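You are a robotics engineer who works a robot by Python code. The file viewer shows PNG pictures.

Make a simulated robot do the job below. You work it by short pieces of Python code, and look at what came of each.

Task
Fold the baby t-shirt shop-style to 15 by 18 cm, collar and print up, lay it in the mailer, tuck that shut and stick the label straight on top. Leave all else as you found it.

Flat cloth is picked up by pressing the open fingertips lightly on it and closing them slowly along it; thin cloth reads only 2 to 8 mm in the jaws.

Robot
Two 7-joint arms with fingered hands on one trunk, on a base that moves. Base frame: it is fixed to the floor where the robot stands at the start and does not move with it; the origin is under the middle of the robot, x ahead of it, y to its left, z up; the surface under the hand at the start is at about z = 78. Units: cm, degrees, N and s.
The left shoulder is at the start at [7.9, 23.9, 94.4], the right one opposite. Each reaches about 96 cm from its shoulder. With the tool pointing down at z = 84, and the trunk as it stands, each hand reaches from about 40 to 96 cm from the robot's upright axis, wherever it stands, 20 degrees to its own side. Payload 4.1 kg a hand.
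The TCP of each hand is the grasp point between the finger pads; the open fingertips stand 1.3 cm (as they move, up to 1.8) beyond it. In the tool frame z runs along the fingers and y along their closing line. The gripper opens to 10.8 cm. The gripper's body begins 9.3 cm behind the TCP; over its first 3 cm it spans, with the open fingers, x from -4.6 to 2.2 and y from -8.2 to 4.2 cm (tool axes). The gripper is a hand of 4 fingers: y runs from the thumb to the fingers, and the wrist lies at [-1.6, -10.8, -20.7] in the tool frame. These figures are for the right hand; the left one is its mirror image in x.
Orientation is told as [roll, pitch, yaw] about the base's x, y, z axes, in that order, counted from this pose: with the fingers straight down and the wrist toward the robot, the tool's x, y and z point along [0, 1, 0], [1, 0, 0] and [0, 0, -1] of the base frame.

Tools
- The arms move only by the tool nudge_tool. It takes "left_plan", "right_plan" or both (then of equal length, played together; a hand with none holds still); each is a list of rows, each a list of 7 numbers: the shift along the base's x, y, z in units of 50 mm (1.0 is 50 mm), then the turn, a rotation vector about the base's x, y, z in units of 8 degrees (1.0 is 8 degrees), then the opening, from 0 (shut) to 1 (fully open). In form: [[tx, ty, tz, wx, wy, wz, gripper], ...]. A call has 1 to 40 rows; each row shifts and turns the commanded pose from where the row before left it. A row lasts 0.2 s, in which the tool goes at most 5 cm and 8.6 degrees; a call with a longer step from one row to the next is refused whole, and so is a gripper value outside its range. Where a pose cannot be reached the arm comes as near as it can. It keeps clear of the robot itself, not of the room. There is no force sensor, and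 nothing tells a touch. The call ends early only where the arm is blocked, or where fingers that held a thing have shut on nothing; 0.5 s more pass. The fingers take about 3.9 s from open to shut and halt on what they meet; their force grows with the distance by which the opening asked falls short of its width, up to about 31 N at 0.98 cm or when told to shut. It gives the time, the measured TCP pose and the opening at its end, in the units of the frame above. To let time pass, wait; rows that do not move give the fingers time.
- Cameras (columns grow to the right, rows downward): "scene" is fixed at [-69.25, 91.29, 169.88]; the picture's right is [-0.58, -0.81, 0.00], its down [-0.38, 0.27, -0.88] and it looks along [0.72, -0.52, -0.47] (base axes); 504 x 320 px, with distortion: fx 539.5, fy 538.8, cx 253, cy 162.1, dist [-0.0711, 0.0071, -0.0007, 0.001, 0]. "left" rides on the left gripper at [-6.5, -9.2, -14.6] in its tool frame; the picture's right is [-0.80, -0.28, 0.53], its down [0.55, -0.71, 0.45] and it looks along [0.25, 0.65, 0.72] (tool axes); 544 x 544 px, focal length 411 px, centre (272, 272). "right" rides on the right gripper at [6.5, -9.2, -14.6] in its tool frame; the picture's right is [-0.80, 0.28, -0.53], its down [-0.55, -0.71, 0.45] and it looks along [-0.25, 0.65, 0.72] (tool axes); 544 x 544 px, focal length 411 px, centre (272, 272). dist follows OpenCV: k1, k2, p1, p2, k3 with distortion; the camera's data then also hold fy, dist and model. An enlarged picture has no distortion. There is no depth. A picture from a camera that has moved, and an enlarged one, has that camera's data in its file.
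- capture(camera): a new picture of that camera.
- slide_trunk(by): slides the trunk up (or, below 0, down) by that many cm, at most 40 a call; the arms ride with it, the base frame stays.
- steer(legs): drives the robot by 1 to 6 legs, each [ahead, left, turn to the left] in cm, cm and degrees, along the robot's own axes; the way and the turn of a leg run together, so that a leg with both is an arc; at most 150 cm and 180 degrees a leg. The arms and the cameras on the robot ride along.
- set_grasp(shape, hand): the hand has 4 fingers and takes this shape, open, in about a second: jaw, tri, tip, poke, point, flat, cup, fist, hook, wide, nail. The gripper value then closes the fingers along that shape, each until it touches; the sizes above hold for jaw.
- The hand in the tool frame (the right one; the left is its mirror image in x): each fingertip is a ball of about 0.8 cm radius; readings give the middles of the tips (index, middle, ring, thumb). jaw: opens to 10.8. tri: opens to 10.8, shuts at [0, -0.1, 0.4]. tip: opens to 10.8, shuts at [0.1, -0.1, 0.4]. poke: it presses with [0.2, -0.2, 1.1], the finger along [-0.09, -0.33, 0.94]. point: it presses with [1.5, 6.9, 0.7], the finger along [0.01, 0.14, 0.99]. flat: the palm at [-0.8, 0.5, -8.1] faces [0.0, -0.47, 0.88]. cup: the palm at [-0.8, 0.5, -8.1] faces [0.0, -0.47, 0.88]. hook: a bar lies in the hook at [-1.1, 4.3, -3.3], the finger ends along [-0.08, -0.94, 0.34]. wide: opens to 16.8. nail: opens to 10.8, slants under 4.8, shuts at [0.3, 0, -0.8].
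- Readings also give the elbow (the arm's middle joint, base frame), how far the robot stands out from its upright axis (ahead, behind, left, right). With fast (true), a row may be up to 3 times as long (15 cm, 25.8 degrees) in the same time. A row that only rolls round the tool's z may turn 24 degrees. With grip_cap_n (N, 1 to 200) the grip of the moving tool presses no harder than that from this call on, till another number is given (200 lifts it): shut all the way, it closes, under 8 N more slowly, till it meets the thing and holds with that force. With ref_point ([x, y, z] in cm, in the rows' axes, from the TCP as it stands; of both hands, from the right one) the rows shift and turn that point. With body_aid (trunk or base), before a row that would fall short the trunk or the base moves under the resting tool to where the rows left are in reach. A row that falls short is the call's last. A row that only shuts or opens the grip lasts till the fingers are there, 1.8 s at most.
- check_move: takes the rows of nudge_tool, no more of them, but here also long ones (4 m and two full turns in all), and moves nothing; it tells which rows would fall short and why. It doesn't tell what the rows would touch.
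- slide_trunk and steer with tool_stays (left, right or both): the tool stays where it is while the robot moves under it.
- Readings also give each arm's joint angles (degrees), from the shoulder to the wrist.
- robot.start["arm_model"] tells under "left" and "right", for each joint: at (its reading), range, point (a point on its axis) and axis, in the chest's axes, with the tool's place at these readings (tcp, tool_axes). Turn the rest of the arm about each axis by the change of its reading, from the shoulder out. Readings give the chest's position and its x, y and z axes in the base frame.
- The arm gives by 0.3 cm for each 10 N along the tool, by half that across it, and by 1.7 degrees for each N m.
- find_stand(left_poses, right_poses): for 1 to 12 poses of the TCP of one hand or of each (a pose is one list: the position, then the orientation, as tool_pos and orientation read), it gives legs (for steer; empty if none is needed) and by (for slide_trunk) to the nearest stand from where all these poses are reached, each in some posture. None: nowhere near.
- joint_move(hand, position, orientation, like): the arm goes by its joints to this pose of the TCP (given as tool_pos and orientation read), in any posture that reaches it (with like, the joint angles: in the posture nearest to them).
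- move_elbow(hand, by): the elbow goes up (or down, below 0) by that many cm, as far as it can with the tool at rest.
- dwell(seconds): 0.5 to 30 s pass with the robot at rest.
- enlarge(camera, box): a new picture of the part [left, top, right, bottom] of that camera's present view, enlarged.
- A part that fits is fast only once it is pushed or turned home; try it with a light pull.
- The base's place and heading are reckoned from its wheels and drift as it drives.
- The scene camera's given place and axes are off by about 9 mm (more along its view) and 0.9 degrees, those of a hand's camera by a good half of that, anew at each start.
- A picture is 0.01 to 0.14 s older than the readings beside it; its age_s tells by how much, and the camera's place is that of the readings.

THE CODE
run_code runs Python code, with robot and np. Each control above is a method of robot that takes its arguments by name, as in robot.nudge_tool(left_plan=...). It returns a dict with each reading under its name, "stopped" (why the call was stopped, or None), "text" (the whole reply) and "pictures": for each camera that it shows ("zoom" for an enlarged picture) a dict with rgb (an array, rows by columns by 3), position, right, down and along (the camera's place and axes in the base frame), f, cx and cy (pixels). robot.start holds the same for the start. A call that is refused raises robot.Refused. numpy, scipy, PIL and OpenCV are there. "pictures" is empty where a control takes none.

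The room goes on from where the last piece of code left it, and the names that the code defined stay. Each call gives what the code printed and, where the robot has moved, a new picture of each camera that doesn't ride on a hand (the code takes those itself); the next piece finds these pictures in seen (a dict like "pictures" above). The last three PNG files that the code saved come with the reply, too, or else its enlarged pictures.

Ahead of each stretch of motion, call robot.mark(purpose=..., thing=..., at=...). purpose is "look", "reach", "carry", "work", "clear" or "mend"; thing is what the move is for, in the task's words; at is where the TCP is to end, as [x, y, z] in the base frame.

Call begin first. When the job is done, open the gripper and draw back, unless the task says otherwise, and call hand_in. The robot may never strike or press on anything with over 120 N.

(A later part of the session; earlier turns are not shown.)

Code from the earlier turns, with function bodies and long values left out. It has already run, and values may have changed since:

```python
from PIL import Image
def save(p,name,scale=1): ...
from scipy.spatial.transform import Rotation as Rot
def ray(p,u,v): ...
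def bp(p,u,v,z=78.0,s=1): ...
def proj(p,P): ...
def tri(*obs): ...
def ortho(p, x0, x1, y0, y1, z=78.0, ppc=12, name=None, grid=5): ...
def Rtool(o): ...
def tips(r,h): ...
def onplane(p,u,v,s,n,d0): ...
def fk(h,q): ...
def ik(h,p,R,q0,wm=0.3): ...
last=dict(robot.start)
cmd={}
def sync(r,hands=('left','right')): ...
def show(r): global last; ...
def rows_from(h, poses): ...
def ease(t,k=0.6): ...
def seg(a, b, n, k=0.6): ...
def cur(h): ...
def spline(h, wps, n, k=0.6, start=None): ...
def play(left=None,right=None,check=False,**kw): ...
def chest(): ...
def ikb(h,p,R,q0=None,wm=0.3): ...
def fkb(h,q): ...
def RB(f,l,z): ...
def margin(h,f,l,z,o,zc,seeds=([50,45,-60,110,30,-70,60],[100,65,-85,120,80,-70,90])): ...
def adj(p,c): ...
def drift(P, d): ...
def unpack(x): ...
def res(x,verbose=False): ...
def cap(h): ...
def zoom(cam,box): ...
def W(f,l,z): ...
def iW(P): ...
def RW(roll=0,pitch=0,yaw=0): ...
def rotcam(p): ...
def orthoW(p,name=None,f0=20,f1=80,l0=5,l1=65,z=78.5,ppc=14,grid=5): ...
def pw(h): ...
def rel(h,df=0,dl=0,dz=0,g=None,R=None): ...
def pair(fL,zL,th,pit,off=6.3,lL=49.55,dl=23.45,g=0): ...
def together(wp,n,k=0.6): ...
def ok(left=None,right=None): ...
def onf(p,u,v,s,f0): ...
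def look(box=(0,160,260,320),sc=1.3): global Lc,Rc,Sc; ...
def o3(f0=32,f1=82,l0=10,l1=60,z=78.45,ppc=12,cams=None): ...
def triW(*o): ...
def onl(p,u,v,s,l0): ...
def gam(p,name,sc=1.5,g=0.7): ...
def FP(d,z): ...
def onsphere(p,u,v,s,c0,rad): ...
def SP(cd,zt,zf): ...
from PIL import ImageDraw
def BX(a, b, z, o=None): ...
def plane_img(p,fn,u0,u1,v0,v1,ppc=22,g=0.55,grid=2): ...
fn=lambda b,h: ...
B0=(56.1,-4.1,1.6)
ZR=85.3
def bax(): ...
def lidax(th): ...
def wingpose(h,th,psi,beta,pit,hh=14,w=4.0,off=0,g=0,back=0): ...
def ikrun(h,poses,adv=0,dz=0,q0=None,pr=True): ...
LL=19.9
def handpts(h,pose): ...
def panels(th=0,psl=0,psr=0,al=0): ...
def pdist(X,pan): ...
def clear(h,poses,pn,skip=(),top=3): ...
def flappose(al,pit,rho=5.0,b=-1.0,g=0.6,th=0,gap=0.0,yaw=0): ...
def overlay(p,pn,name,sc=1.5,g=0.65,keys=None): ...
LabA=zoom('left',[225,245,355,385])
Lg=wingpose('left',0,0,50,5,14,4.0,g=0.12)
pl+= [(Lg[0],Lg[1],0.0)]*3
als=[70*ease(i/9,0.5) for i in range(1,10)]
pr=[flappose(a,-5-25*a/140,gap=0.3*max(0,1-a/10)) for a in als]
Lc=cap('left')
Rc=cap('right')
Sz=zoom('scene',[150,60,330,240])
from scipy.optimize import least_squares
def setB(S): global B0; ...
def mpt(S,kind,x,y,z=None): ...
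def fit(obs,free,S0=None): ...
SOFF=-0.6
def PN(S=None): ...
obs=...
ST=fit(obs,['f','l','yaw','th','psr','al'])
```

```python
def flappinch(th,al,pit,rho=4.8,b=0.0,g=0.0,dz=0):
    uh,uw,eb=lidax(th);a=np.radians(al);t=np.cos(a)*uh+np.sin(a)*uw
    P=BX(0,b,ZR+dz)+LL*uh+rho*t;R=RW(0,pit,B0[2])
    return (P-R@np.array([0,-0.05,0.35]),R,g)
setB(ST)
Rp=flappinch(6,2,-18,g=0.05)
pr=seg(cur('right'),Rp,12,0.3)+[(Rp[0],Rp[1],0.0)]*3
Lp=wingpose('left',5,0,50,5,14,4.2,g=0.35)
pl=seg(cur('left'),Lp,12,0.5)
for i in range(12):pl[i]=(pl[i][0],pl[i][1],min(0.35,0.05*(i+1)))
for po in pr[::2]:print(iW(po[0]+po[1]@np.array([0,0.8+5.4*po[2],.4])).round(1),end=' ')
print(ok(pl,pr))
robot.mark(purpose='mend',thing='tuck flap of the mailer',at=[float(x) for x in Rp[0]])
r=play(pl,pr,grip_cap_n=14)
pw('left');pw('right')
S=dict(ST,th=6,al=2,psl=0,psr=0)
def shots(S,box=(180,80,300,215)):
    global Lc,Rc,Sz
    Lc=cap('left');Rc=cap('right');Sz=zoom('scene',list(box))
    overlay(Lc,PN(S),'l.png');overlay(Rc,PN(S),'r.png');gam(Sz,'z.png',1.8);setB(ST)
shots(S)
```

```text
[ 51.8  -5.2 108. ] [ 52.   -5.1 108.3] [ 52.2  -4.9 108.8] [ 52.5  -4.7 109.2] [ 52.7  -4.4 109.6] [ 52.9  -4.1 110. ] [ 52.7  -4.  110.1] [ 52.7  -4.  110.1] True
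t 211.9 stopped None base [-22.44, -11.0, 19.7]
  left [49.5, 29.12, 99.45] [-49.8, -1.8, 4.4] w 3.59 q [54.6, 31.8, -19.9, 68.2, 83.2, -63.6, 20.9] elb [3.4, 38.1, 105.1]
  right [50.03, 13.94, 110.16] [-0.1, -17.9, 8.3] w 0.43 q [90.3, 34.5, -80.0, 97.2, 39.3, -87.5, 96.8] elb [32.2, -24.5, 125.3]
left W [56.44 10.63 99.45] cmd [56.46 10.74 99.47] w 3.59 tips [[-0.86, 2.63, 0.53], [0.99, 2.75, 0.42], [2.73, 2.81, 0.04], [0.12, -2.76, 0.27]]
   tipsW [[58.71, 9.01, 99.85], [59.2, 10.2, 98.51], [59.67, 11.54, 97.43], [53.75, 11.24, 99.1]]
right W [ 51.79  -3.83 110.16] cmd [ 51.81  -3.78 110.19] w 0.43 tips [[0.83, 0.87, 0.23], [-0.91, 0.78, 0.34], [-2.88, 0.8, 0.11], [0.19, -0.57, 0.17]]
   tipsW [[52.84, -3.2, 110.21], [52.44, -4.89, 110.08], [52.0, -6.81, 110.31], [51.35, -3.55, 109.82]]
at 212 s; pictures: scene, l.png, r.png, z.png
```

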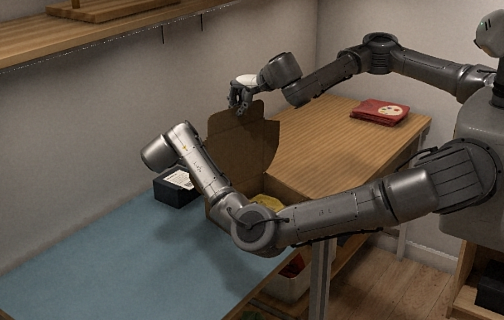

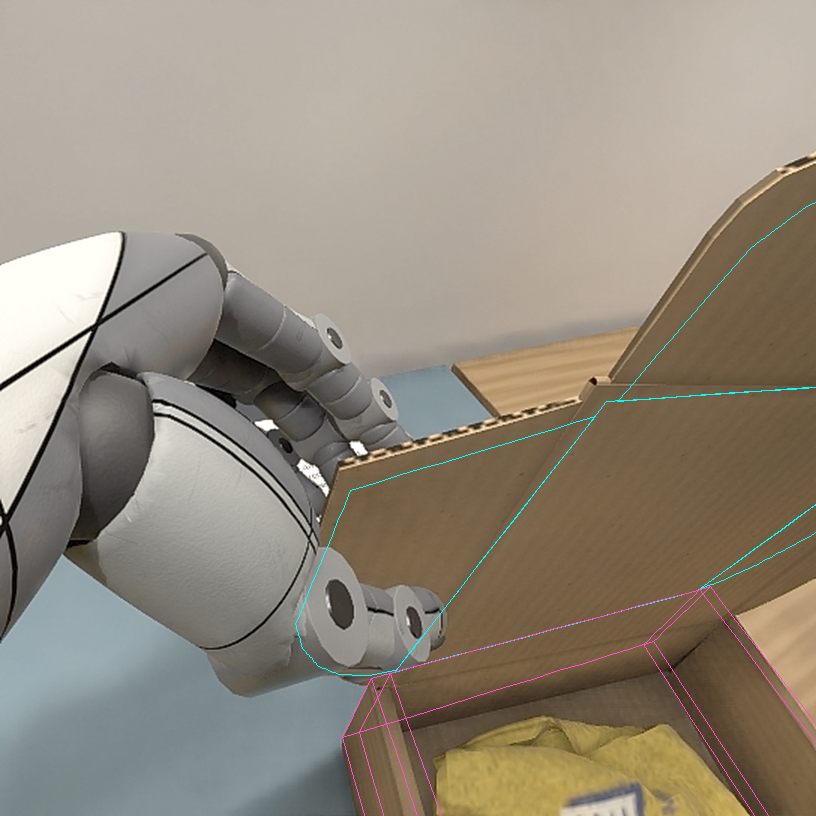

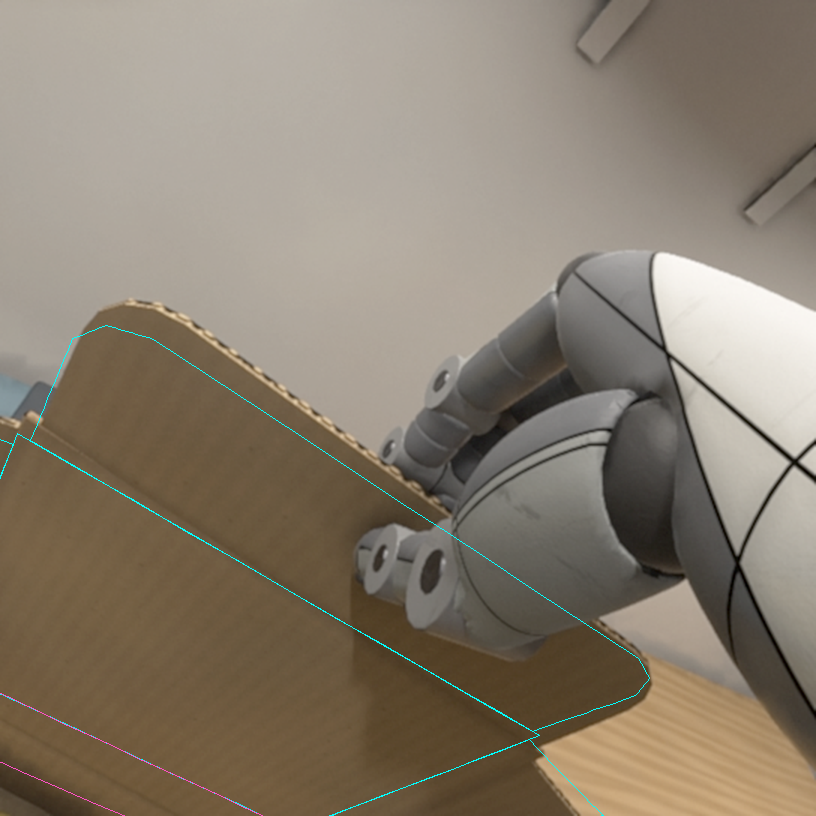

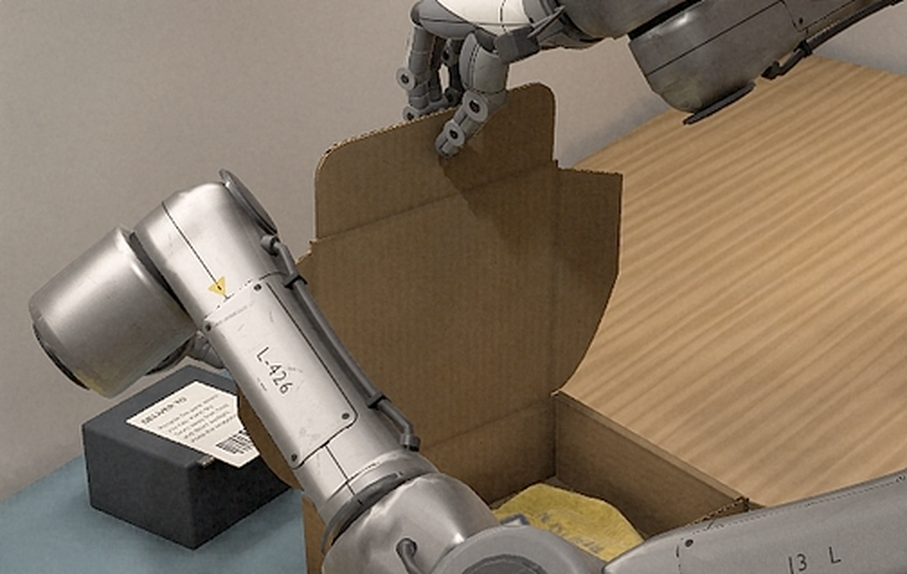

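```python
obs=[(Lc,1.5,596,381,('lid',10.8,20.1)),(Lc,1.5,729,612,('box',-.1,-10.9,85.3)),(Lc,1.5,672,668,('box',-.2,-10.9,78.5)),(Lc,1.5,340,463,('wingL',6.5,17.1)),
(Rc,1.5,31,414,('lid',10.8,20.1)),(Rc,1.5,130,302,('flap',8.6,6.6),.5),
(Sz,1.8,556,161,('lid',-10.8,20.1)),(Sz,1.8,313,241,('lid',10.8,20.1)),(Sz,1.8,556,394,('box',-.1,-10.9,85.3)),(Sz,1.8,555,470,('box',-.2,-10.9,78.5)),(Sz,1.8,622,175,('wingR',6.5,17.1)),(Sz,1.8,748,500,('box',-20.3,-11.9,85.3))]
ST=fit(obs,['f','l','yaw','th','psr','psl','al'],dict(ST,psl=0))
overlay(Lc,PN(),'l.png');overlay(Rc,PN(),'r.png')
Sz2=zoom('scene',[170,90,330,260]);Sq=dict(Sz2);Sq['position']=Sz2['position']-W(0,SOFF,0);overlay(Sq,PN(),'z.png',2)
```

```text
{'f': 53.41, 'l': -4.26, 'yaw': -15.78, 'th': 3.12, 'psl': 0.3, 'psr': -1.45, 'al': 9.28}
[0.09 0.55 0.45 0.14 0.11 0.53 0.18 0.05 0.15 0.13 0.12 0.06]
at 212 s; pictures: l.png, r.png, z.png
```

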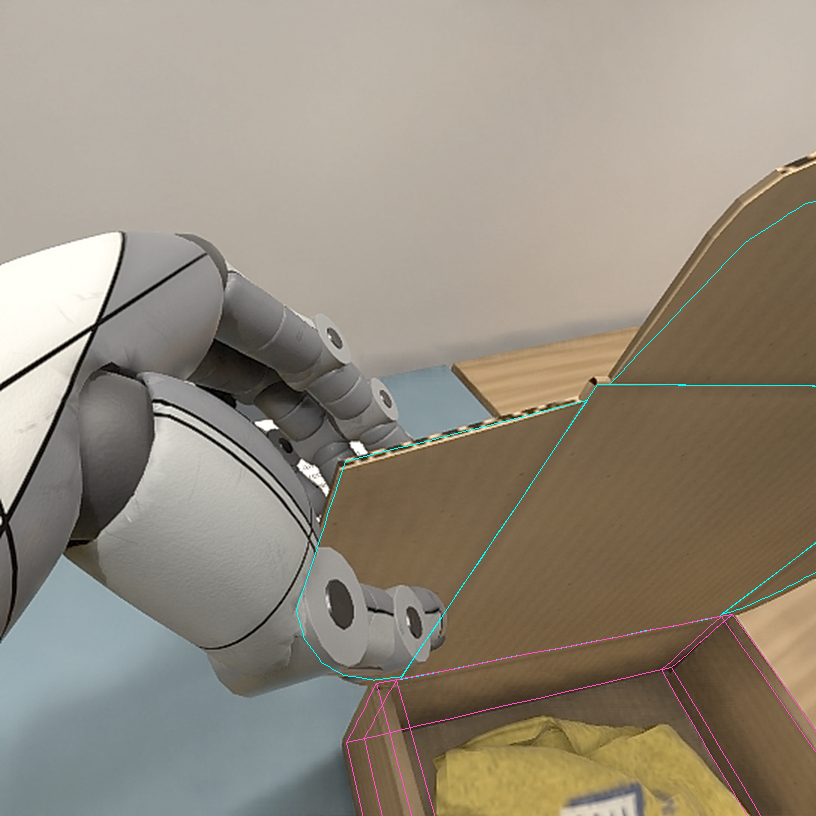

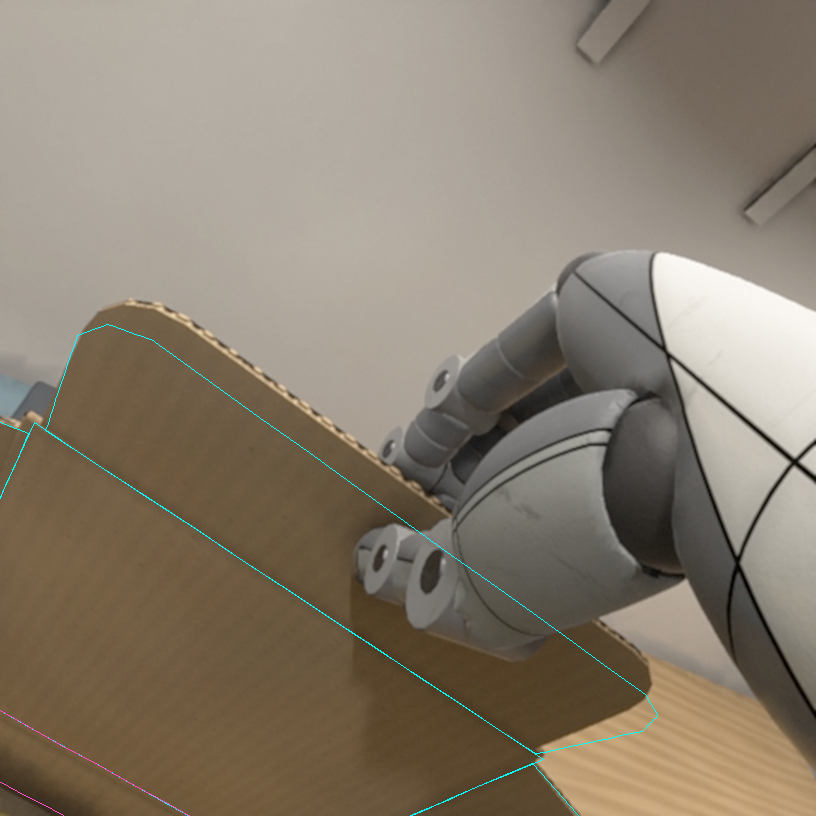

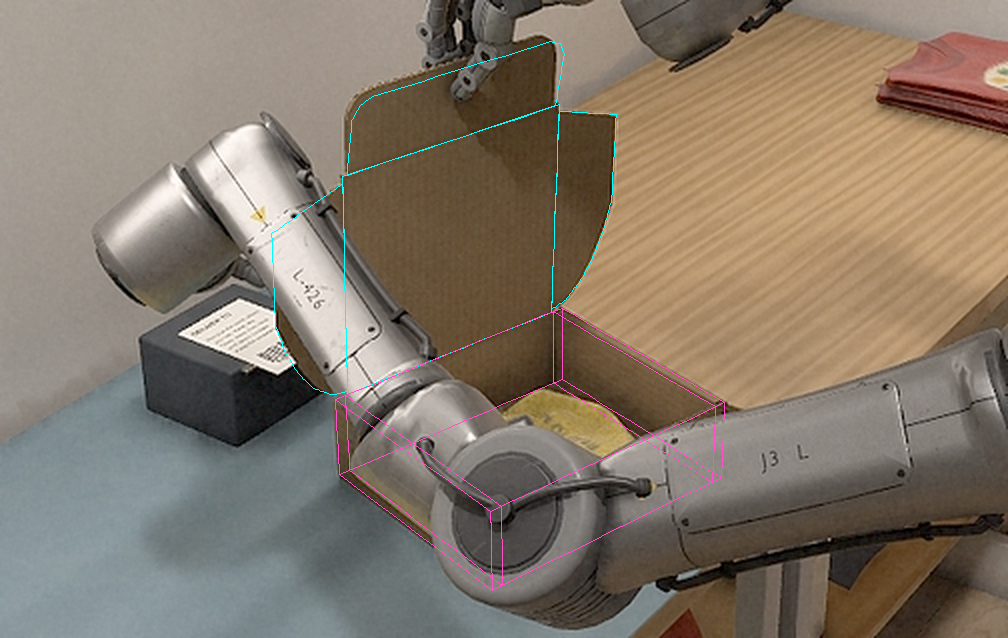

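```python
ST.update(al=3,psl=0,psr=0,yaw=-15.0);setB(ST)
p0=flappinch(3,3,-18);print(iW(p0[0]).round(2),iW(cur('right')[0]).round(2))
e0=cur('right')[0]-p0[0]
def fp(al):
    th=np.interp(al,[3,22,45,110],[3,-1,-1,0]);pit=np.interp(al,[3,20,50,85,110],[-18,-45,-62,-75,-82]);dz=np.interp(al,[3,15,50,110],[0,-.3,-.3,0])
    P,R,g=flappinch(th,al,pit,dz=dz);dy=np.interp(al,[3,20],[-11.5-B0[2],1.5])
    return (P+e0,RW(0,pit,B0[2]+dy),0.0)
pr=[fp(3+45*(i/12)**1.25) for i in range(1,13)]
print(ok(None,pr));clear('right',pr,PN(),skip=('flap',))
robot.mark(purpose='work',thing='tuck flap of the mailer',at=[float(x) for x in pr[-1][0]])
r=play(None,pr);pw('right')
shots(dict(ST,th=-1,al=48))
```

```text
[ 51.86  -3.84 110.29] [ 51.81  -3.78 110.19]
True
right [((np.float64(2.5), 11, 'th'), 'lid'), ((np.float64(8.4), 11, 'ring'), 'wingR'), ((np.float64(9.83), 11, 'idx'), 'wingL')]
t 215.0 stopped None base [-22.44, -11.0, 19.7]
  left [49.45, 29.13, 99.51] [-49.8, -1.8, 4.4] w 3.59 q [54.7, 31.6, -19.9, 67.4, 83.3, -63.6, 20.4] elb [3.6, 38.0, 105.3]
  right [47.83, 13.8, 108.79] [-0.1, -61.4, 6.5] w 0.51 q [84.9, 28.2, -100.9, 98.5, -8.4, -104.6, 117.0] elb [31.8, -22.0, 119.5]
right W [ 49.68  -3.22 108.79] cmd [ 50.02  -3.3  108.28] w 0.51 tips [[0.84, 1.08, 0.26], [-1.0, 0.99, 0.4], [-2.67, 1.0, 0.1], [0.2, -0.42, 0.03]]
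   tipsW [[50.6, -2.57, 109.61], [50.25, -4.38, 109.47], [49.61, -5.95, 109.62], [49.55, -2.98, 108.41]]
at 215 s; pictures: scene, l.png, r.png, z.png
```

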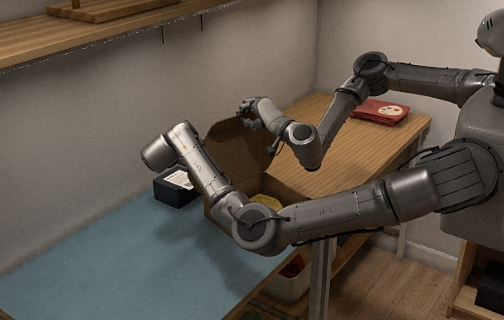

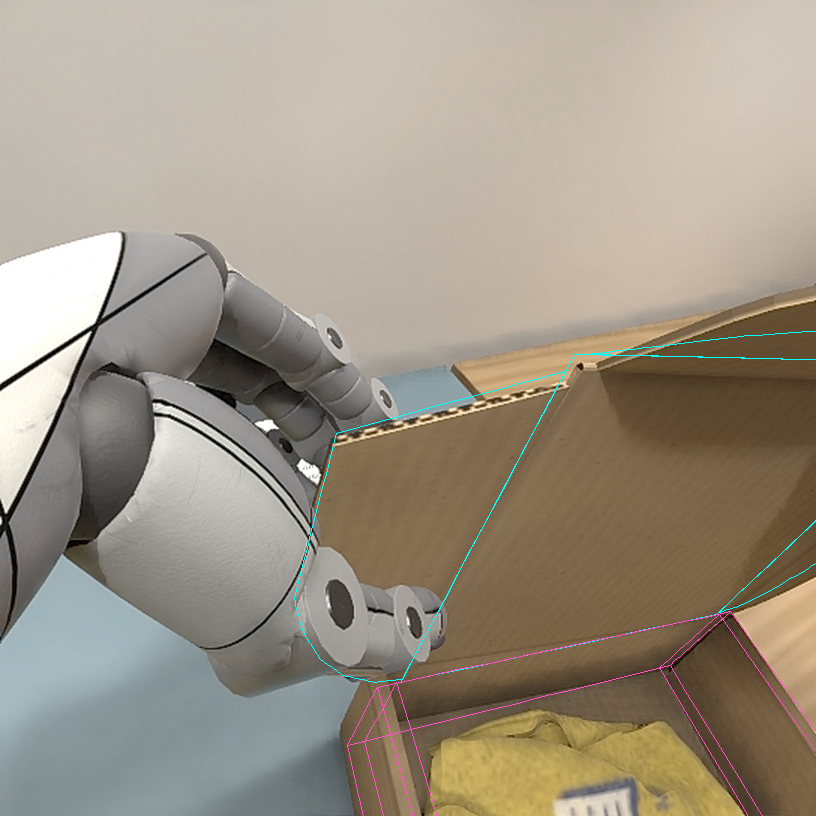

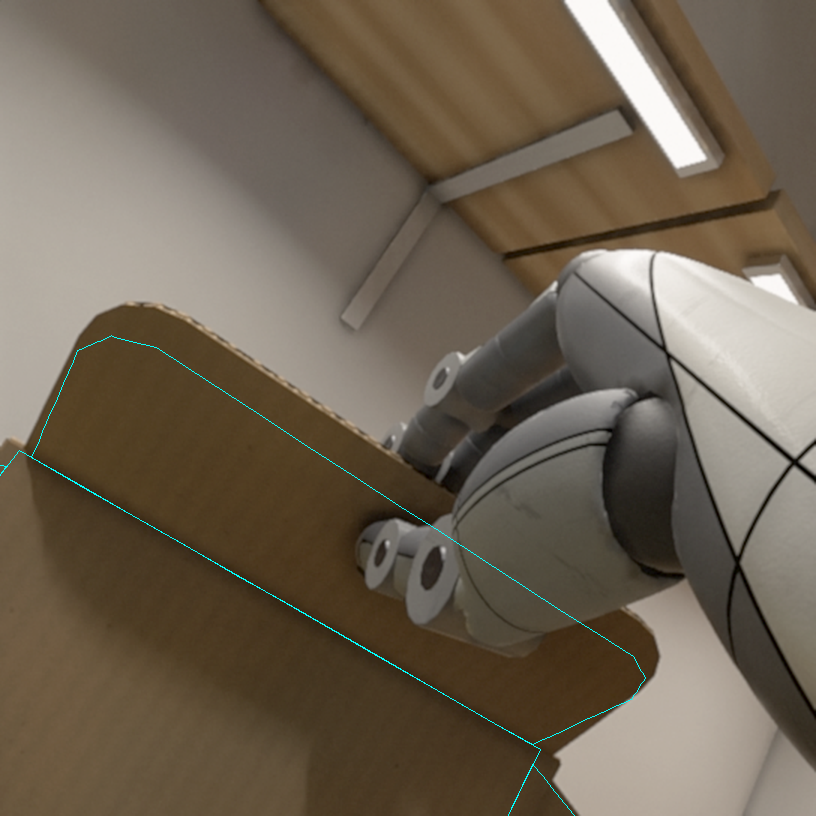

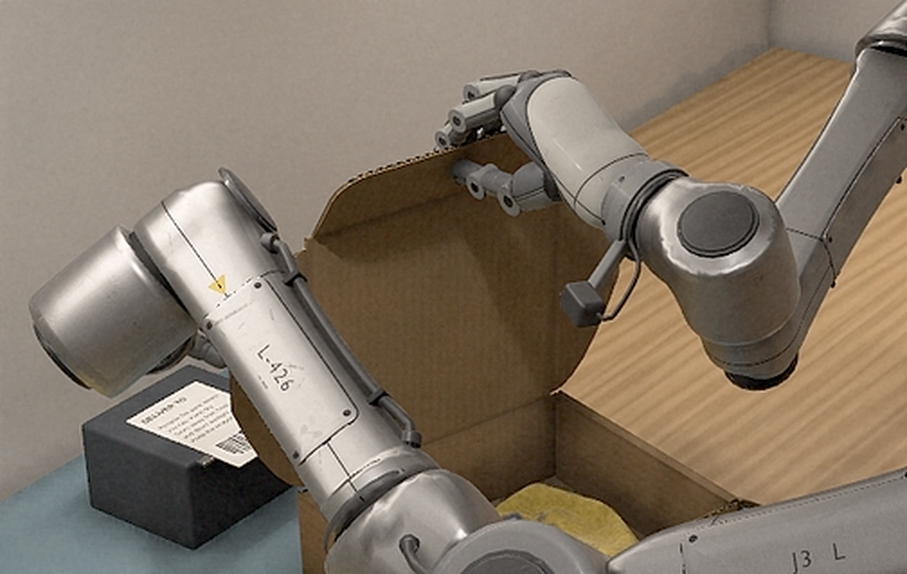

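```python
rr=robot.capture(camera='right');print(rr['text'][:900])
pr=[fp(48+62*ease(i/12,.4)) for i in range(1,13)]
print(ok(None,pr));clear('right',pr,PN(),skip=('flap',))
ikrun('right',pr[2::3])
```

```text
taken
True
right [((np.float64(2.42), 11, 'mid'), 'lid'), ((np.float64(6.71), 11, 'wrist'), 'front'), ((np.float64(7.84), 11, 'ring'), 'wingR')]
r [ 43.   8. -48.  86. -61. -73.  78.] e0.00 m31 elbow [ 11. -26.  94.] wrist [ 26.   1. 106.]
r [ 41.   8. -49.  83. -71. -71.  86.] e0.00 m31 elbow [ 10. -27.  93.] wrist [ 26.   1. 102.]
r [ 40.   9. -50.  78. -79. -71.  94.] e0.00 m32 elbow [  9. -27.  92.] wrist [26.  1. 98.]
r [ 40.   9. -51.  74. -84. -71.  99.] e0.00 m32 elbow [  9. -27.  92.] wrist [27.  1. 96.]
at 215 s; pictures: scene
```

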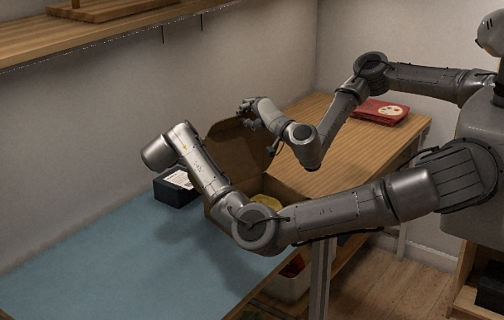

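```python
robot.mark(purpose='work',thing='tuck flap of the mailer',at=[float(x) for x in pr[-1][0]])
r=play(None,pr);pw('right');print(Rot.from_matrix(Rtool(r['right_orientation'])@cmd['right']['R'].T).as_rotvec(degrees=True).round(2))
shots(dict(ST,th=0,al=108))
```

```text
t 217.9 stopped None base [-22.45, -11.0, 19.7]
  left [49.46, 29.16, 99.5] [-49.8, -1.8, 4.4] w 3.59 q [54.7, 31.6, -19.9, 67.5, 83.2, -63.5, 20.4] elb [3.5, 38.0, 105.3]
  right [46.52, 13.73, 104.01] [0.8, -82.7, 5.6] w 0.51 q [73.6, 20.9, -104.8, 81.3, -35.0, -109.7, 119.6] elb [29.7, -20.3, 110.5]
right W [ 48.42  -2.84 104.01] cmd [ 48.68  -2.94 103.55] w 0.51 tips [[0.91, 0.87, 0.32], [-0.85, 1.03, 0.28], [-2.68, 0.92, -0.03], [0.12, -0.65, 0.26]]
   tipsW [[49.05, -2.06, 104.83], [48.62, -3.76, 104.99], [47.88, -5.47, 104.92], [48.62, -2.76, 103.33]]
[ 0.18 -0.69  0.09]
at 218 s; pictures: scene, l.png, r.png, z.png
```

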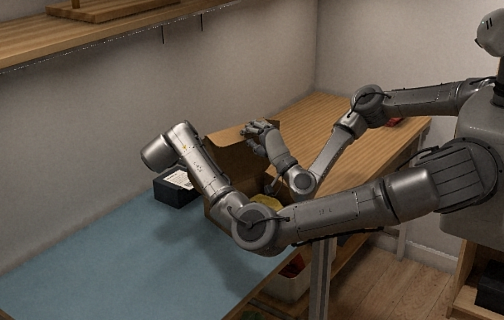

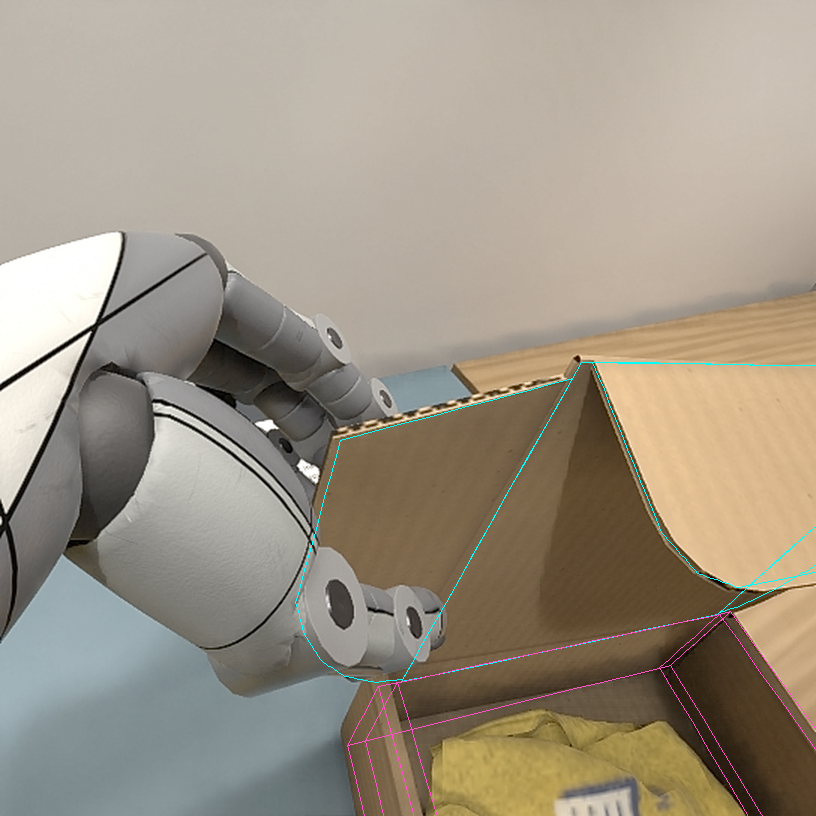

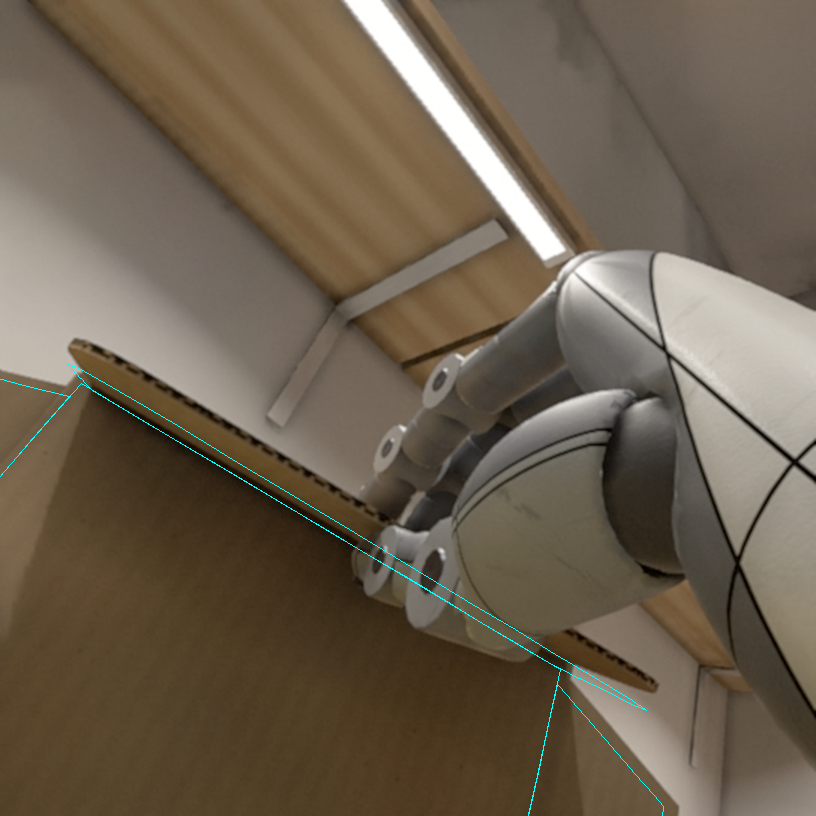

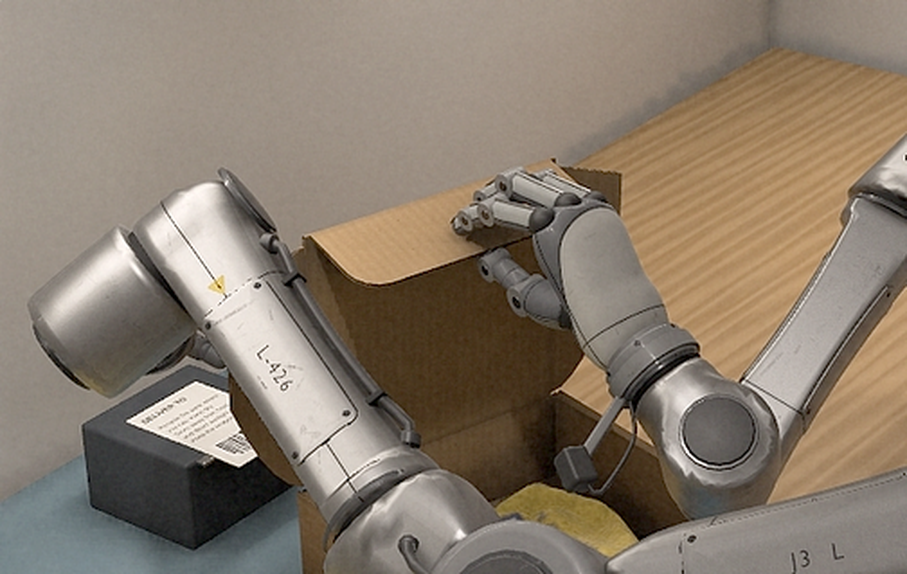

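```python
robot.mark(purpose='clear',thing='tuck flap of the mailer',at=[float(x) for x in cur('right')[0]])
P,R,_=cur('right')
r=play(None,[(P,R,g) for g in (0.1,0.2,0.3,0.4,0.5,0.55,0.55,0.55)]);pw('right')
shots(dict(ST,th=0,al=80))
```

```text
t 222.2 stopped None base [-22.44, -11.0, 19.7]
  left [49.51, 29.15, 99.48] [-49.8, -1.8, 4.4] w 3.59 q [54.6, 31.7, -19.9, 67.7, 83.2, -63.6, 20.5] elb [3.5, 38.0, 105.3]
  right [46.74, 13.61, 103.62] [0.1, -82.0, 6.2] w 6.12 q [73.4, 21.0, -104.8, 81.4, -34.6, -109.5, 119.6] elb [29.7, -20.5, 110.4]
right W [ 48.59  -3.03 103.62] cmd [ 48.68  -2.94 103.55] w 6.12 tips [[0.91, 3.8, 0.52], [-0.99, 3.84, 0.42], [-2.8, 3.72, 0.02], [-0.39, -3.8, 0.34]]
   tipsW [[49.81, -2.39, 107.31], [49.28, -4.21, 107.36], [48.46, -5.88, 107.3], [48.31, -3.36, 99.81]]
at 222 s; pictures: scene, l.png, r.png, z.png
```

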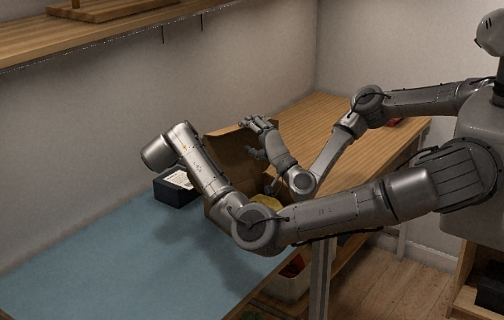

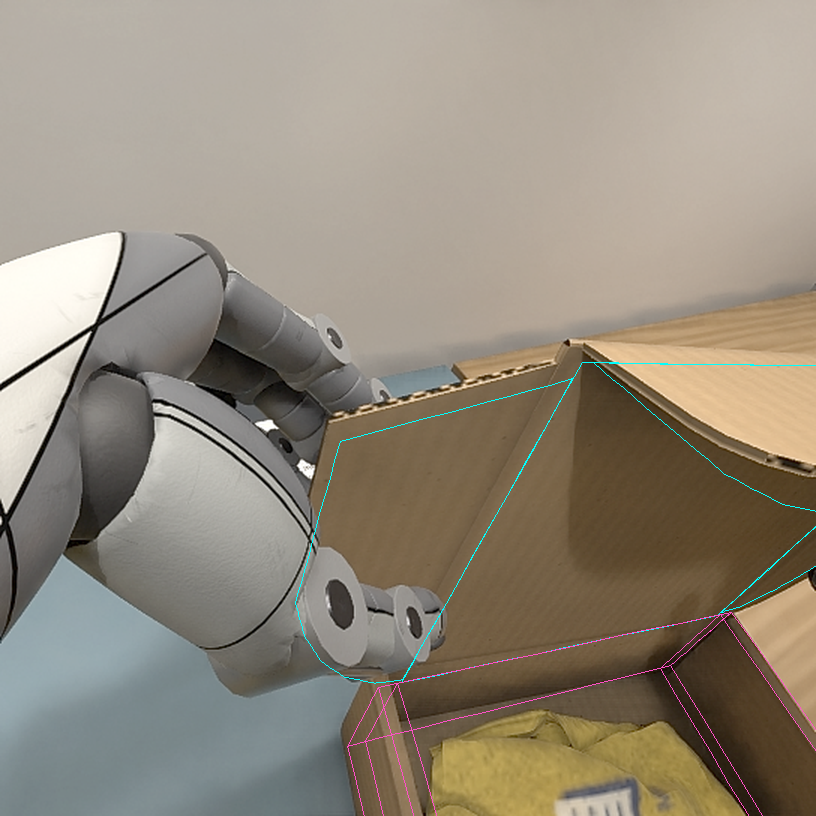

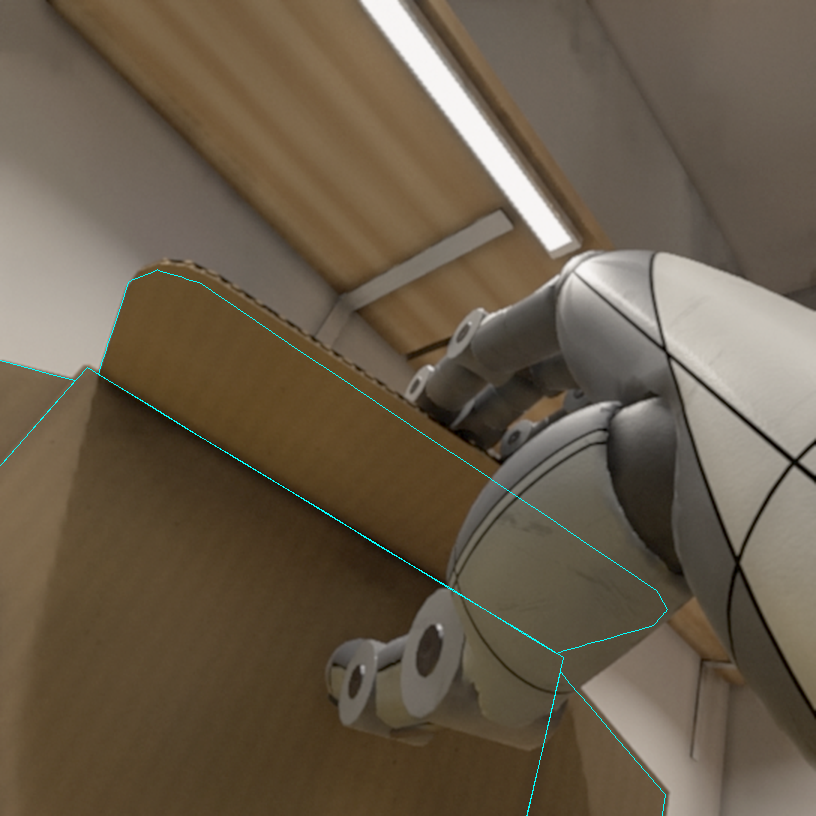

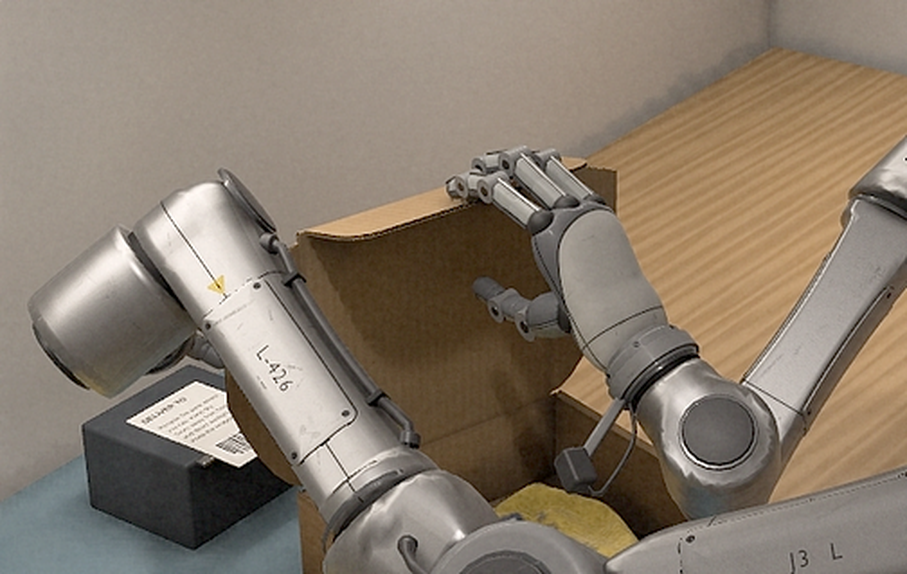

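```python
a=zoom('scene',[228,106,262,132]);gam(a,'a.png',1.8,0.7)
b=zoom('right',[240,200,360,320]);gam(b,'b.png',1.5,0.6)
obs=[(Lc,1.5,570,341,('lid',10.8,20.05)),(Lc,1.5,729,610,('box',-.1,-10.9,85.3)),(Lc,1.5,672,666,('box',-.2,-10.9,78.5)),(Lc,1.5,328,415,('wingL',6.5,17.1)),
(Rc,1.5,88,365,('lid',10.8,20.05)),(Rc,1.5,668,793,('wingR',6.5,17.1)),(Rc,1.5,168,260,('flap',8.9,6.6),.5),(Lc,1.5,790,463,('flap',8.6,6.6),.3),
(Sz,1.8,556,394,('box',-.1,-10.9,85.3)),(Sz,1.8,555,470,('box',-.2,-10.9,78.5)),(Sz,1.8,616,170,('wingR',6.5,17.1))]
ST=fit(obs,['f','l','yaw','th','psr','psl','al'],dict(ST,al=78,th=-1))
uh,uw,eb=lidax(ST['th']);a_=np.radians(ST['al']);m=-np.cos(a_)*uw+np.sin(a_)*uh;t=np.cos(a_)*uh+np.sin(a_)*uw
D=tips(last,'right')-(BX(0,0,ZR)+LL*uh);print('tip height over flap',(D@m).round(2),'along',(D@t).round(2))
overlay(Lc,PN(),'l.png')
```

```text
{'f': 54.89, 'l': -5.1, 'yaw': -23.44, 'th': 6.99, 'psl': 7.11, 'psr': -22.97, 'al': 66.74}
[0.11 0.43 0.32 0.23 0.48 0.17 0.05 0.12 0.08 0.04 0.08]
tip height over flap [ 1.24  1.36  1.27 -6.24] along [3.81 3.6  3.67 2.66]
at 222 s; pictures: a.png, b.png, l.png
```

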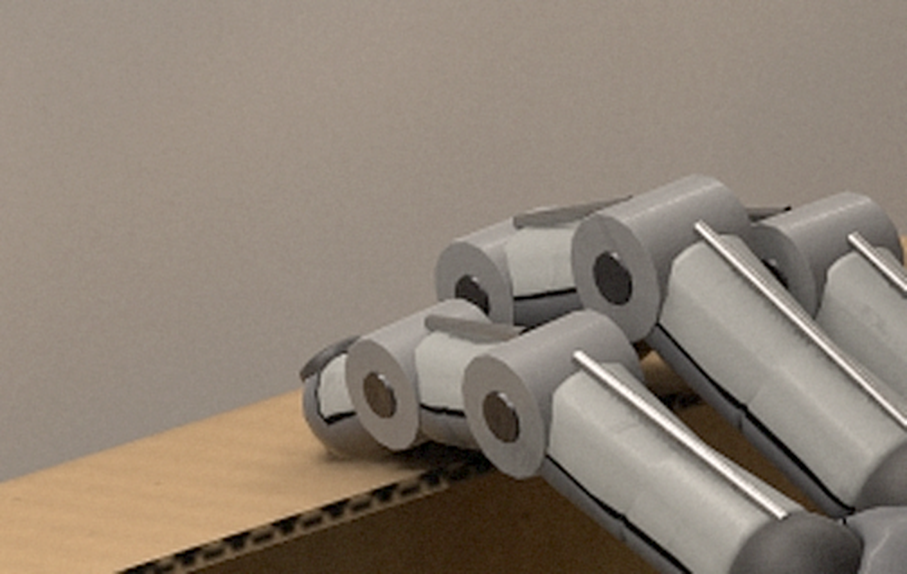

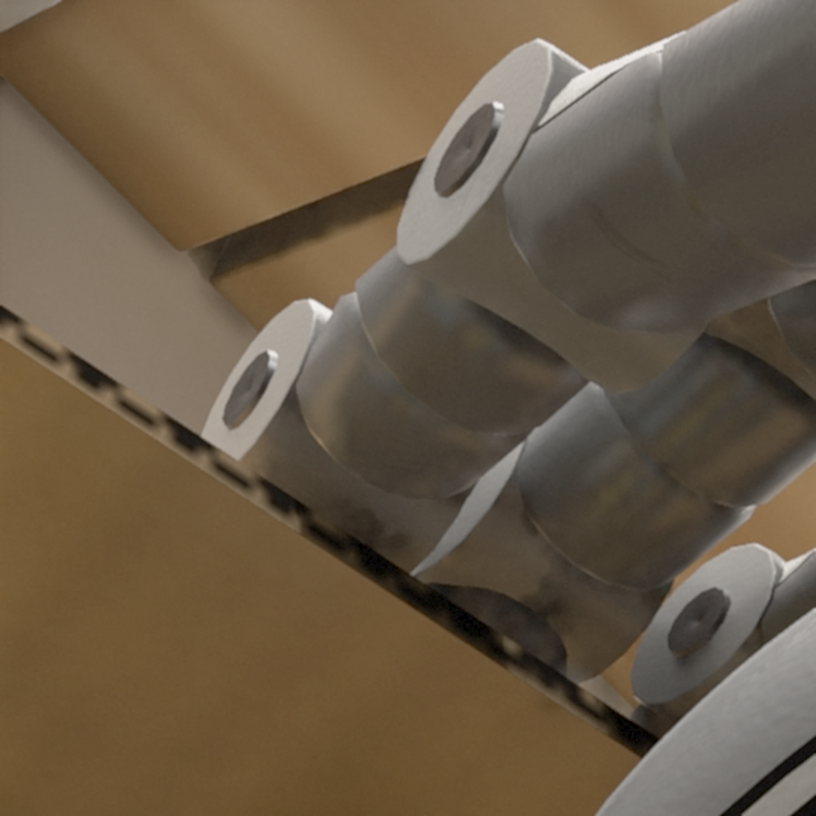

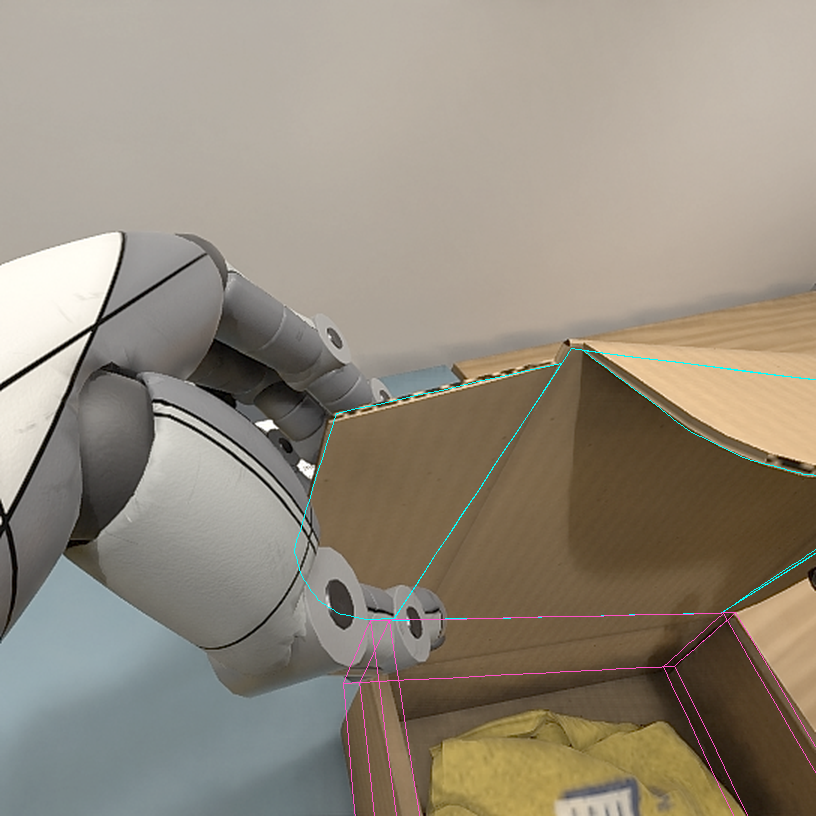

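```python
obs+=[(Lc,1.5,342,733,('box',0,11.9,78.15),.7),(Lc,1.5,404,720,('box',-.2,10.9,78.5),.7),(Lc,1.5,560,668-27,('box',-.1,1.0,85.3),0.0),(Sz,1.8,300,489,('box',0,11.9,85.3)),(Sz,1.8,298,232,('lid',10.8,20.05)),(Sz,1.8,742,499,('box',-20.3,-11.9,85.3))]
ST=fit(obs,['f','l','yaw','th','al'],dict(ST,f=53.5,l=-4.2,yaw=-15,al=78,th=-1,psl=0,psr=0))
overlay(Lc,PN(),'l.png');overlay(Rc,PN(),'r.png')
BETA=38;HH=15.0;WW=3.8
def wp(h,th,psi,pit,g=0,back=0,beta=None,**k):return wingpose(h,th,psi,BETA if beta is None else beta,pit,HH,WW,g=g,back=back,**k)
S1=dict(ST,al=65)
Rpre=wp('right',ST['th'],0,-15,0.35,back=6.5)
P,R,g=cur('right')
ea,eb,ez=bax()
w1=(P-4.5*ea+0.8*ez-1.0*eb,R,0.55)
from scipy.spatial.transform import Slerp
def sl(Ra,Rb,t):return Slerp([0,1],Rot.from_matrix([Ra,Rb]))(t).as_matrix()
w2=(Rpre[0]-8*ea+0*ez+1*eb,sl(R,Rpre[1],0.7),0.4)
pr=spline('right',[w1,w2,Rpre,wp('right',ST['th'],0,-15,0.3,back=4.5)],20)
pl=seg(cur('left'),wp('left',ST['th'],0,-15,0.3,back=0),20)
clear('right',pr[4:],PN(S1));clear('left',pl,PN(S1));print(ok(pl,pr))
```

```text
{'f': 53.8, 'l': -4.47, 'yaw': -16.98, 'th': -0.04, 'psl': 0, 'psr': 0, 'al': 77.11}
[0.02 0.56 0.47 0.2  0.32 0.15 0.4  0.19 0.16 0.11 0.08 0.22 1.53 0.   0.09 0.01 0.03]
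right [((np.float64(0.92), 3, 'idx'), 'flap'), ((np.float64(1.56), 15, 'th'), 'wingR'), ((np.float64(5.73), 15, 'idx'), 'lid')]
left [((np.float64(-0.09), 0, 'idx'), 'wingL'), ((np.float64(2.97), 0, 'idx'), 'lid'), ((np.float64(5.03), 19, 'idx'), 'flap')]
True
at 222 s; pictures: scene, l.png, r.png
```

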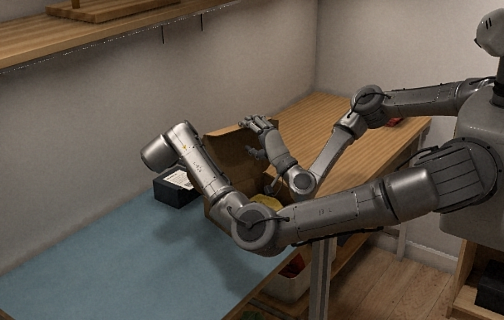

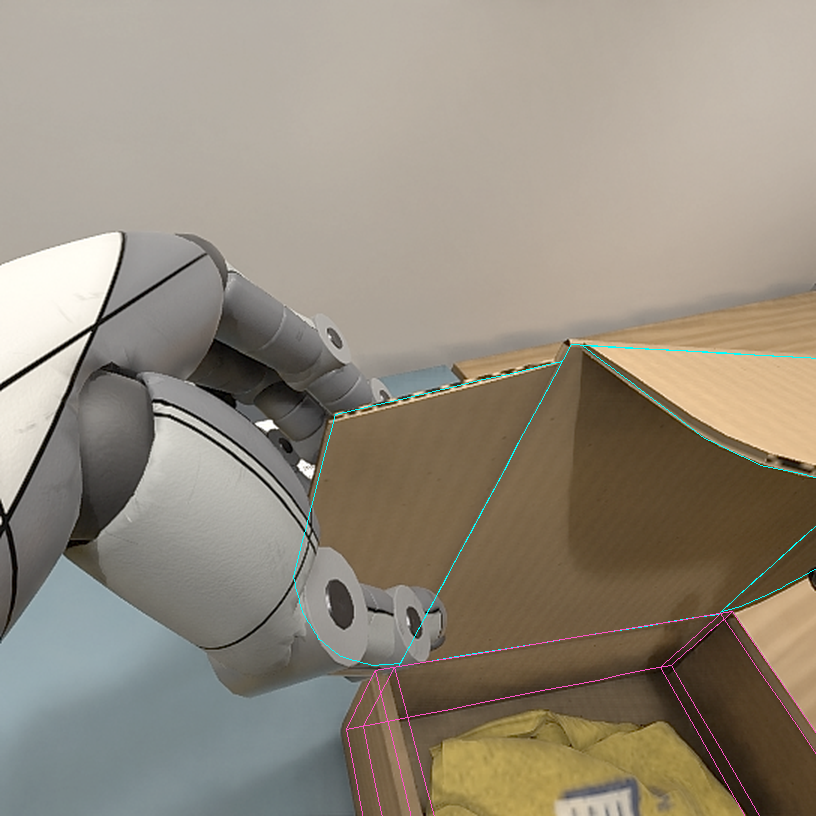

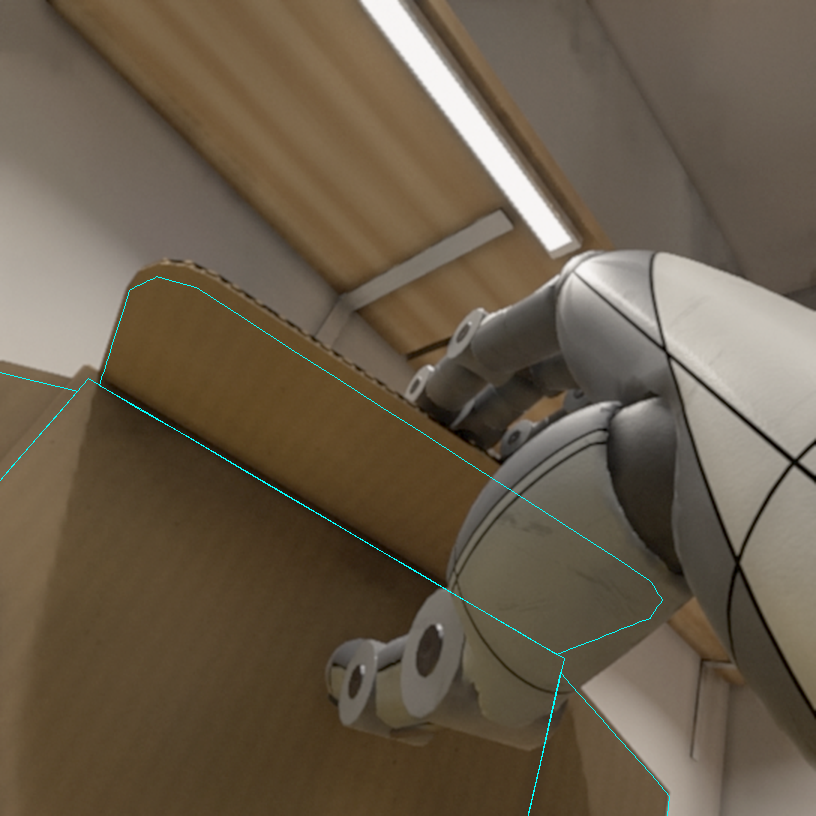

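```python
ST['yaw']=-16.6;setB(ST);ea,eb,ez=bax()
Rpre=wp('right',0,0,-15,0.35,back=6.5)
w0=(P-1.2*ea+2.2*ez,R,0.55);w1=(P-6*ea+2.6*ez-2.0*eb,sl(R,Rpre[1],0.1),0.55)
w2=(Rpre[0]-8*ea+1*ez+1*eb,sl(R,Rpre[1],0.7),0.4)
Rend=wp('right',0,0,-15,0.3,back=4.0)
pr=spline('right',[w0,w1,w2,Rpre,Rend],22,0.8)
pl=seg(cur('left'),wp('left',0,0,-15,0.3,back=0),22)
clear('right',pr[3:],PN(dict(ST,al=55)));clear('left',pl,PN());print(ok(pl,pr))
robot.mark(purpose='reach',thing='right wing of the mailer lid',at=[float(x) for x in Rend[0]])
r=play(pl,pr);pw('left');pw('right')
shots(dict(ST,al=65))
```

```text
right [((np.float64(1.46), 18, 'th'), 'wingR'), ((np.float64(2.18), 0, 'mid'), 'flap'), ((np.float64(5.43), 18, 'idx'), 'lid')]
left [((np.float64(0.0), 0, 'idx'), 'wingL'), ((np.float64(2.98), 0, 'idx'), 'lid'), ((np.float64(5.03), 21, 'idx'), 'flap')]
True
t 227.8 stopped None base [-22.44, -11.0, 19.7]
  left [51.26, 28.61, 100.48] [-38.9, -11.8, 12.6] w 3.16 q [50.4, 32.0, -24.5, 81.8, 60.3, -53.6, 34.5] elb [1.7, 38.2, 102.7]
  right [53.01, -3.19, 103.68] [38.9, -11.6, -6.1] w 3.43 q [45.9, 53.4, -46.3, 115.5, 20.1, -64.3, 105.6] elb [26.0, -46.6, 106.9]
left W [ 57.92   9.55 100.48] cmd [ 57.91   9.65 100.57] w 3.16 tips [[-0.87, 2.55, 0.36], [0.93, 2.43, 0.38], [2.69, 2.5, 0.03], [0.22, -2.49, 0.27]]
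   tipsW [[60.23, 8.35, 101.26], [60.52, 9.72, 100.12], [60.96, 11.26, 99.31], [55.57, 9.85, 99.63]]
right W [ 48.8  -20.96 103.68] cmd [ 48.8  -20.9  103.72] w 3.43 tips [[0.89, 2.37, 0.41], [-0.94, 2.42, 0.39], [-2.8, 2.44, -0.04], [-0.19, -2.41, 0.27]]
   tipsW [[51.26, -21.1, 104.39], [50.88, -22.51, 103.29], [50.3, -24.14, 102.48], [46.74, -19.94, 102.87]]
at 228 s; pictures: scene, l.png, r.png, z.png
```

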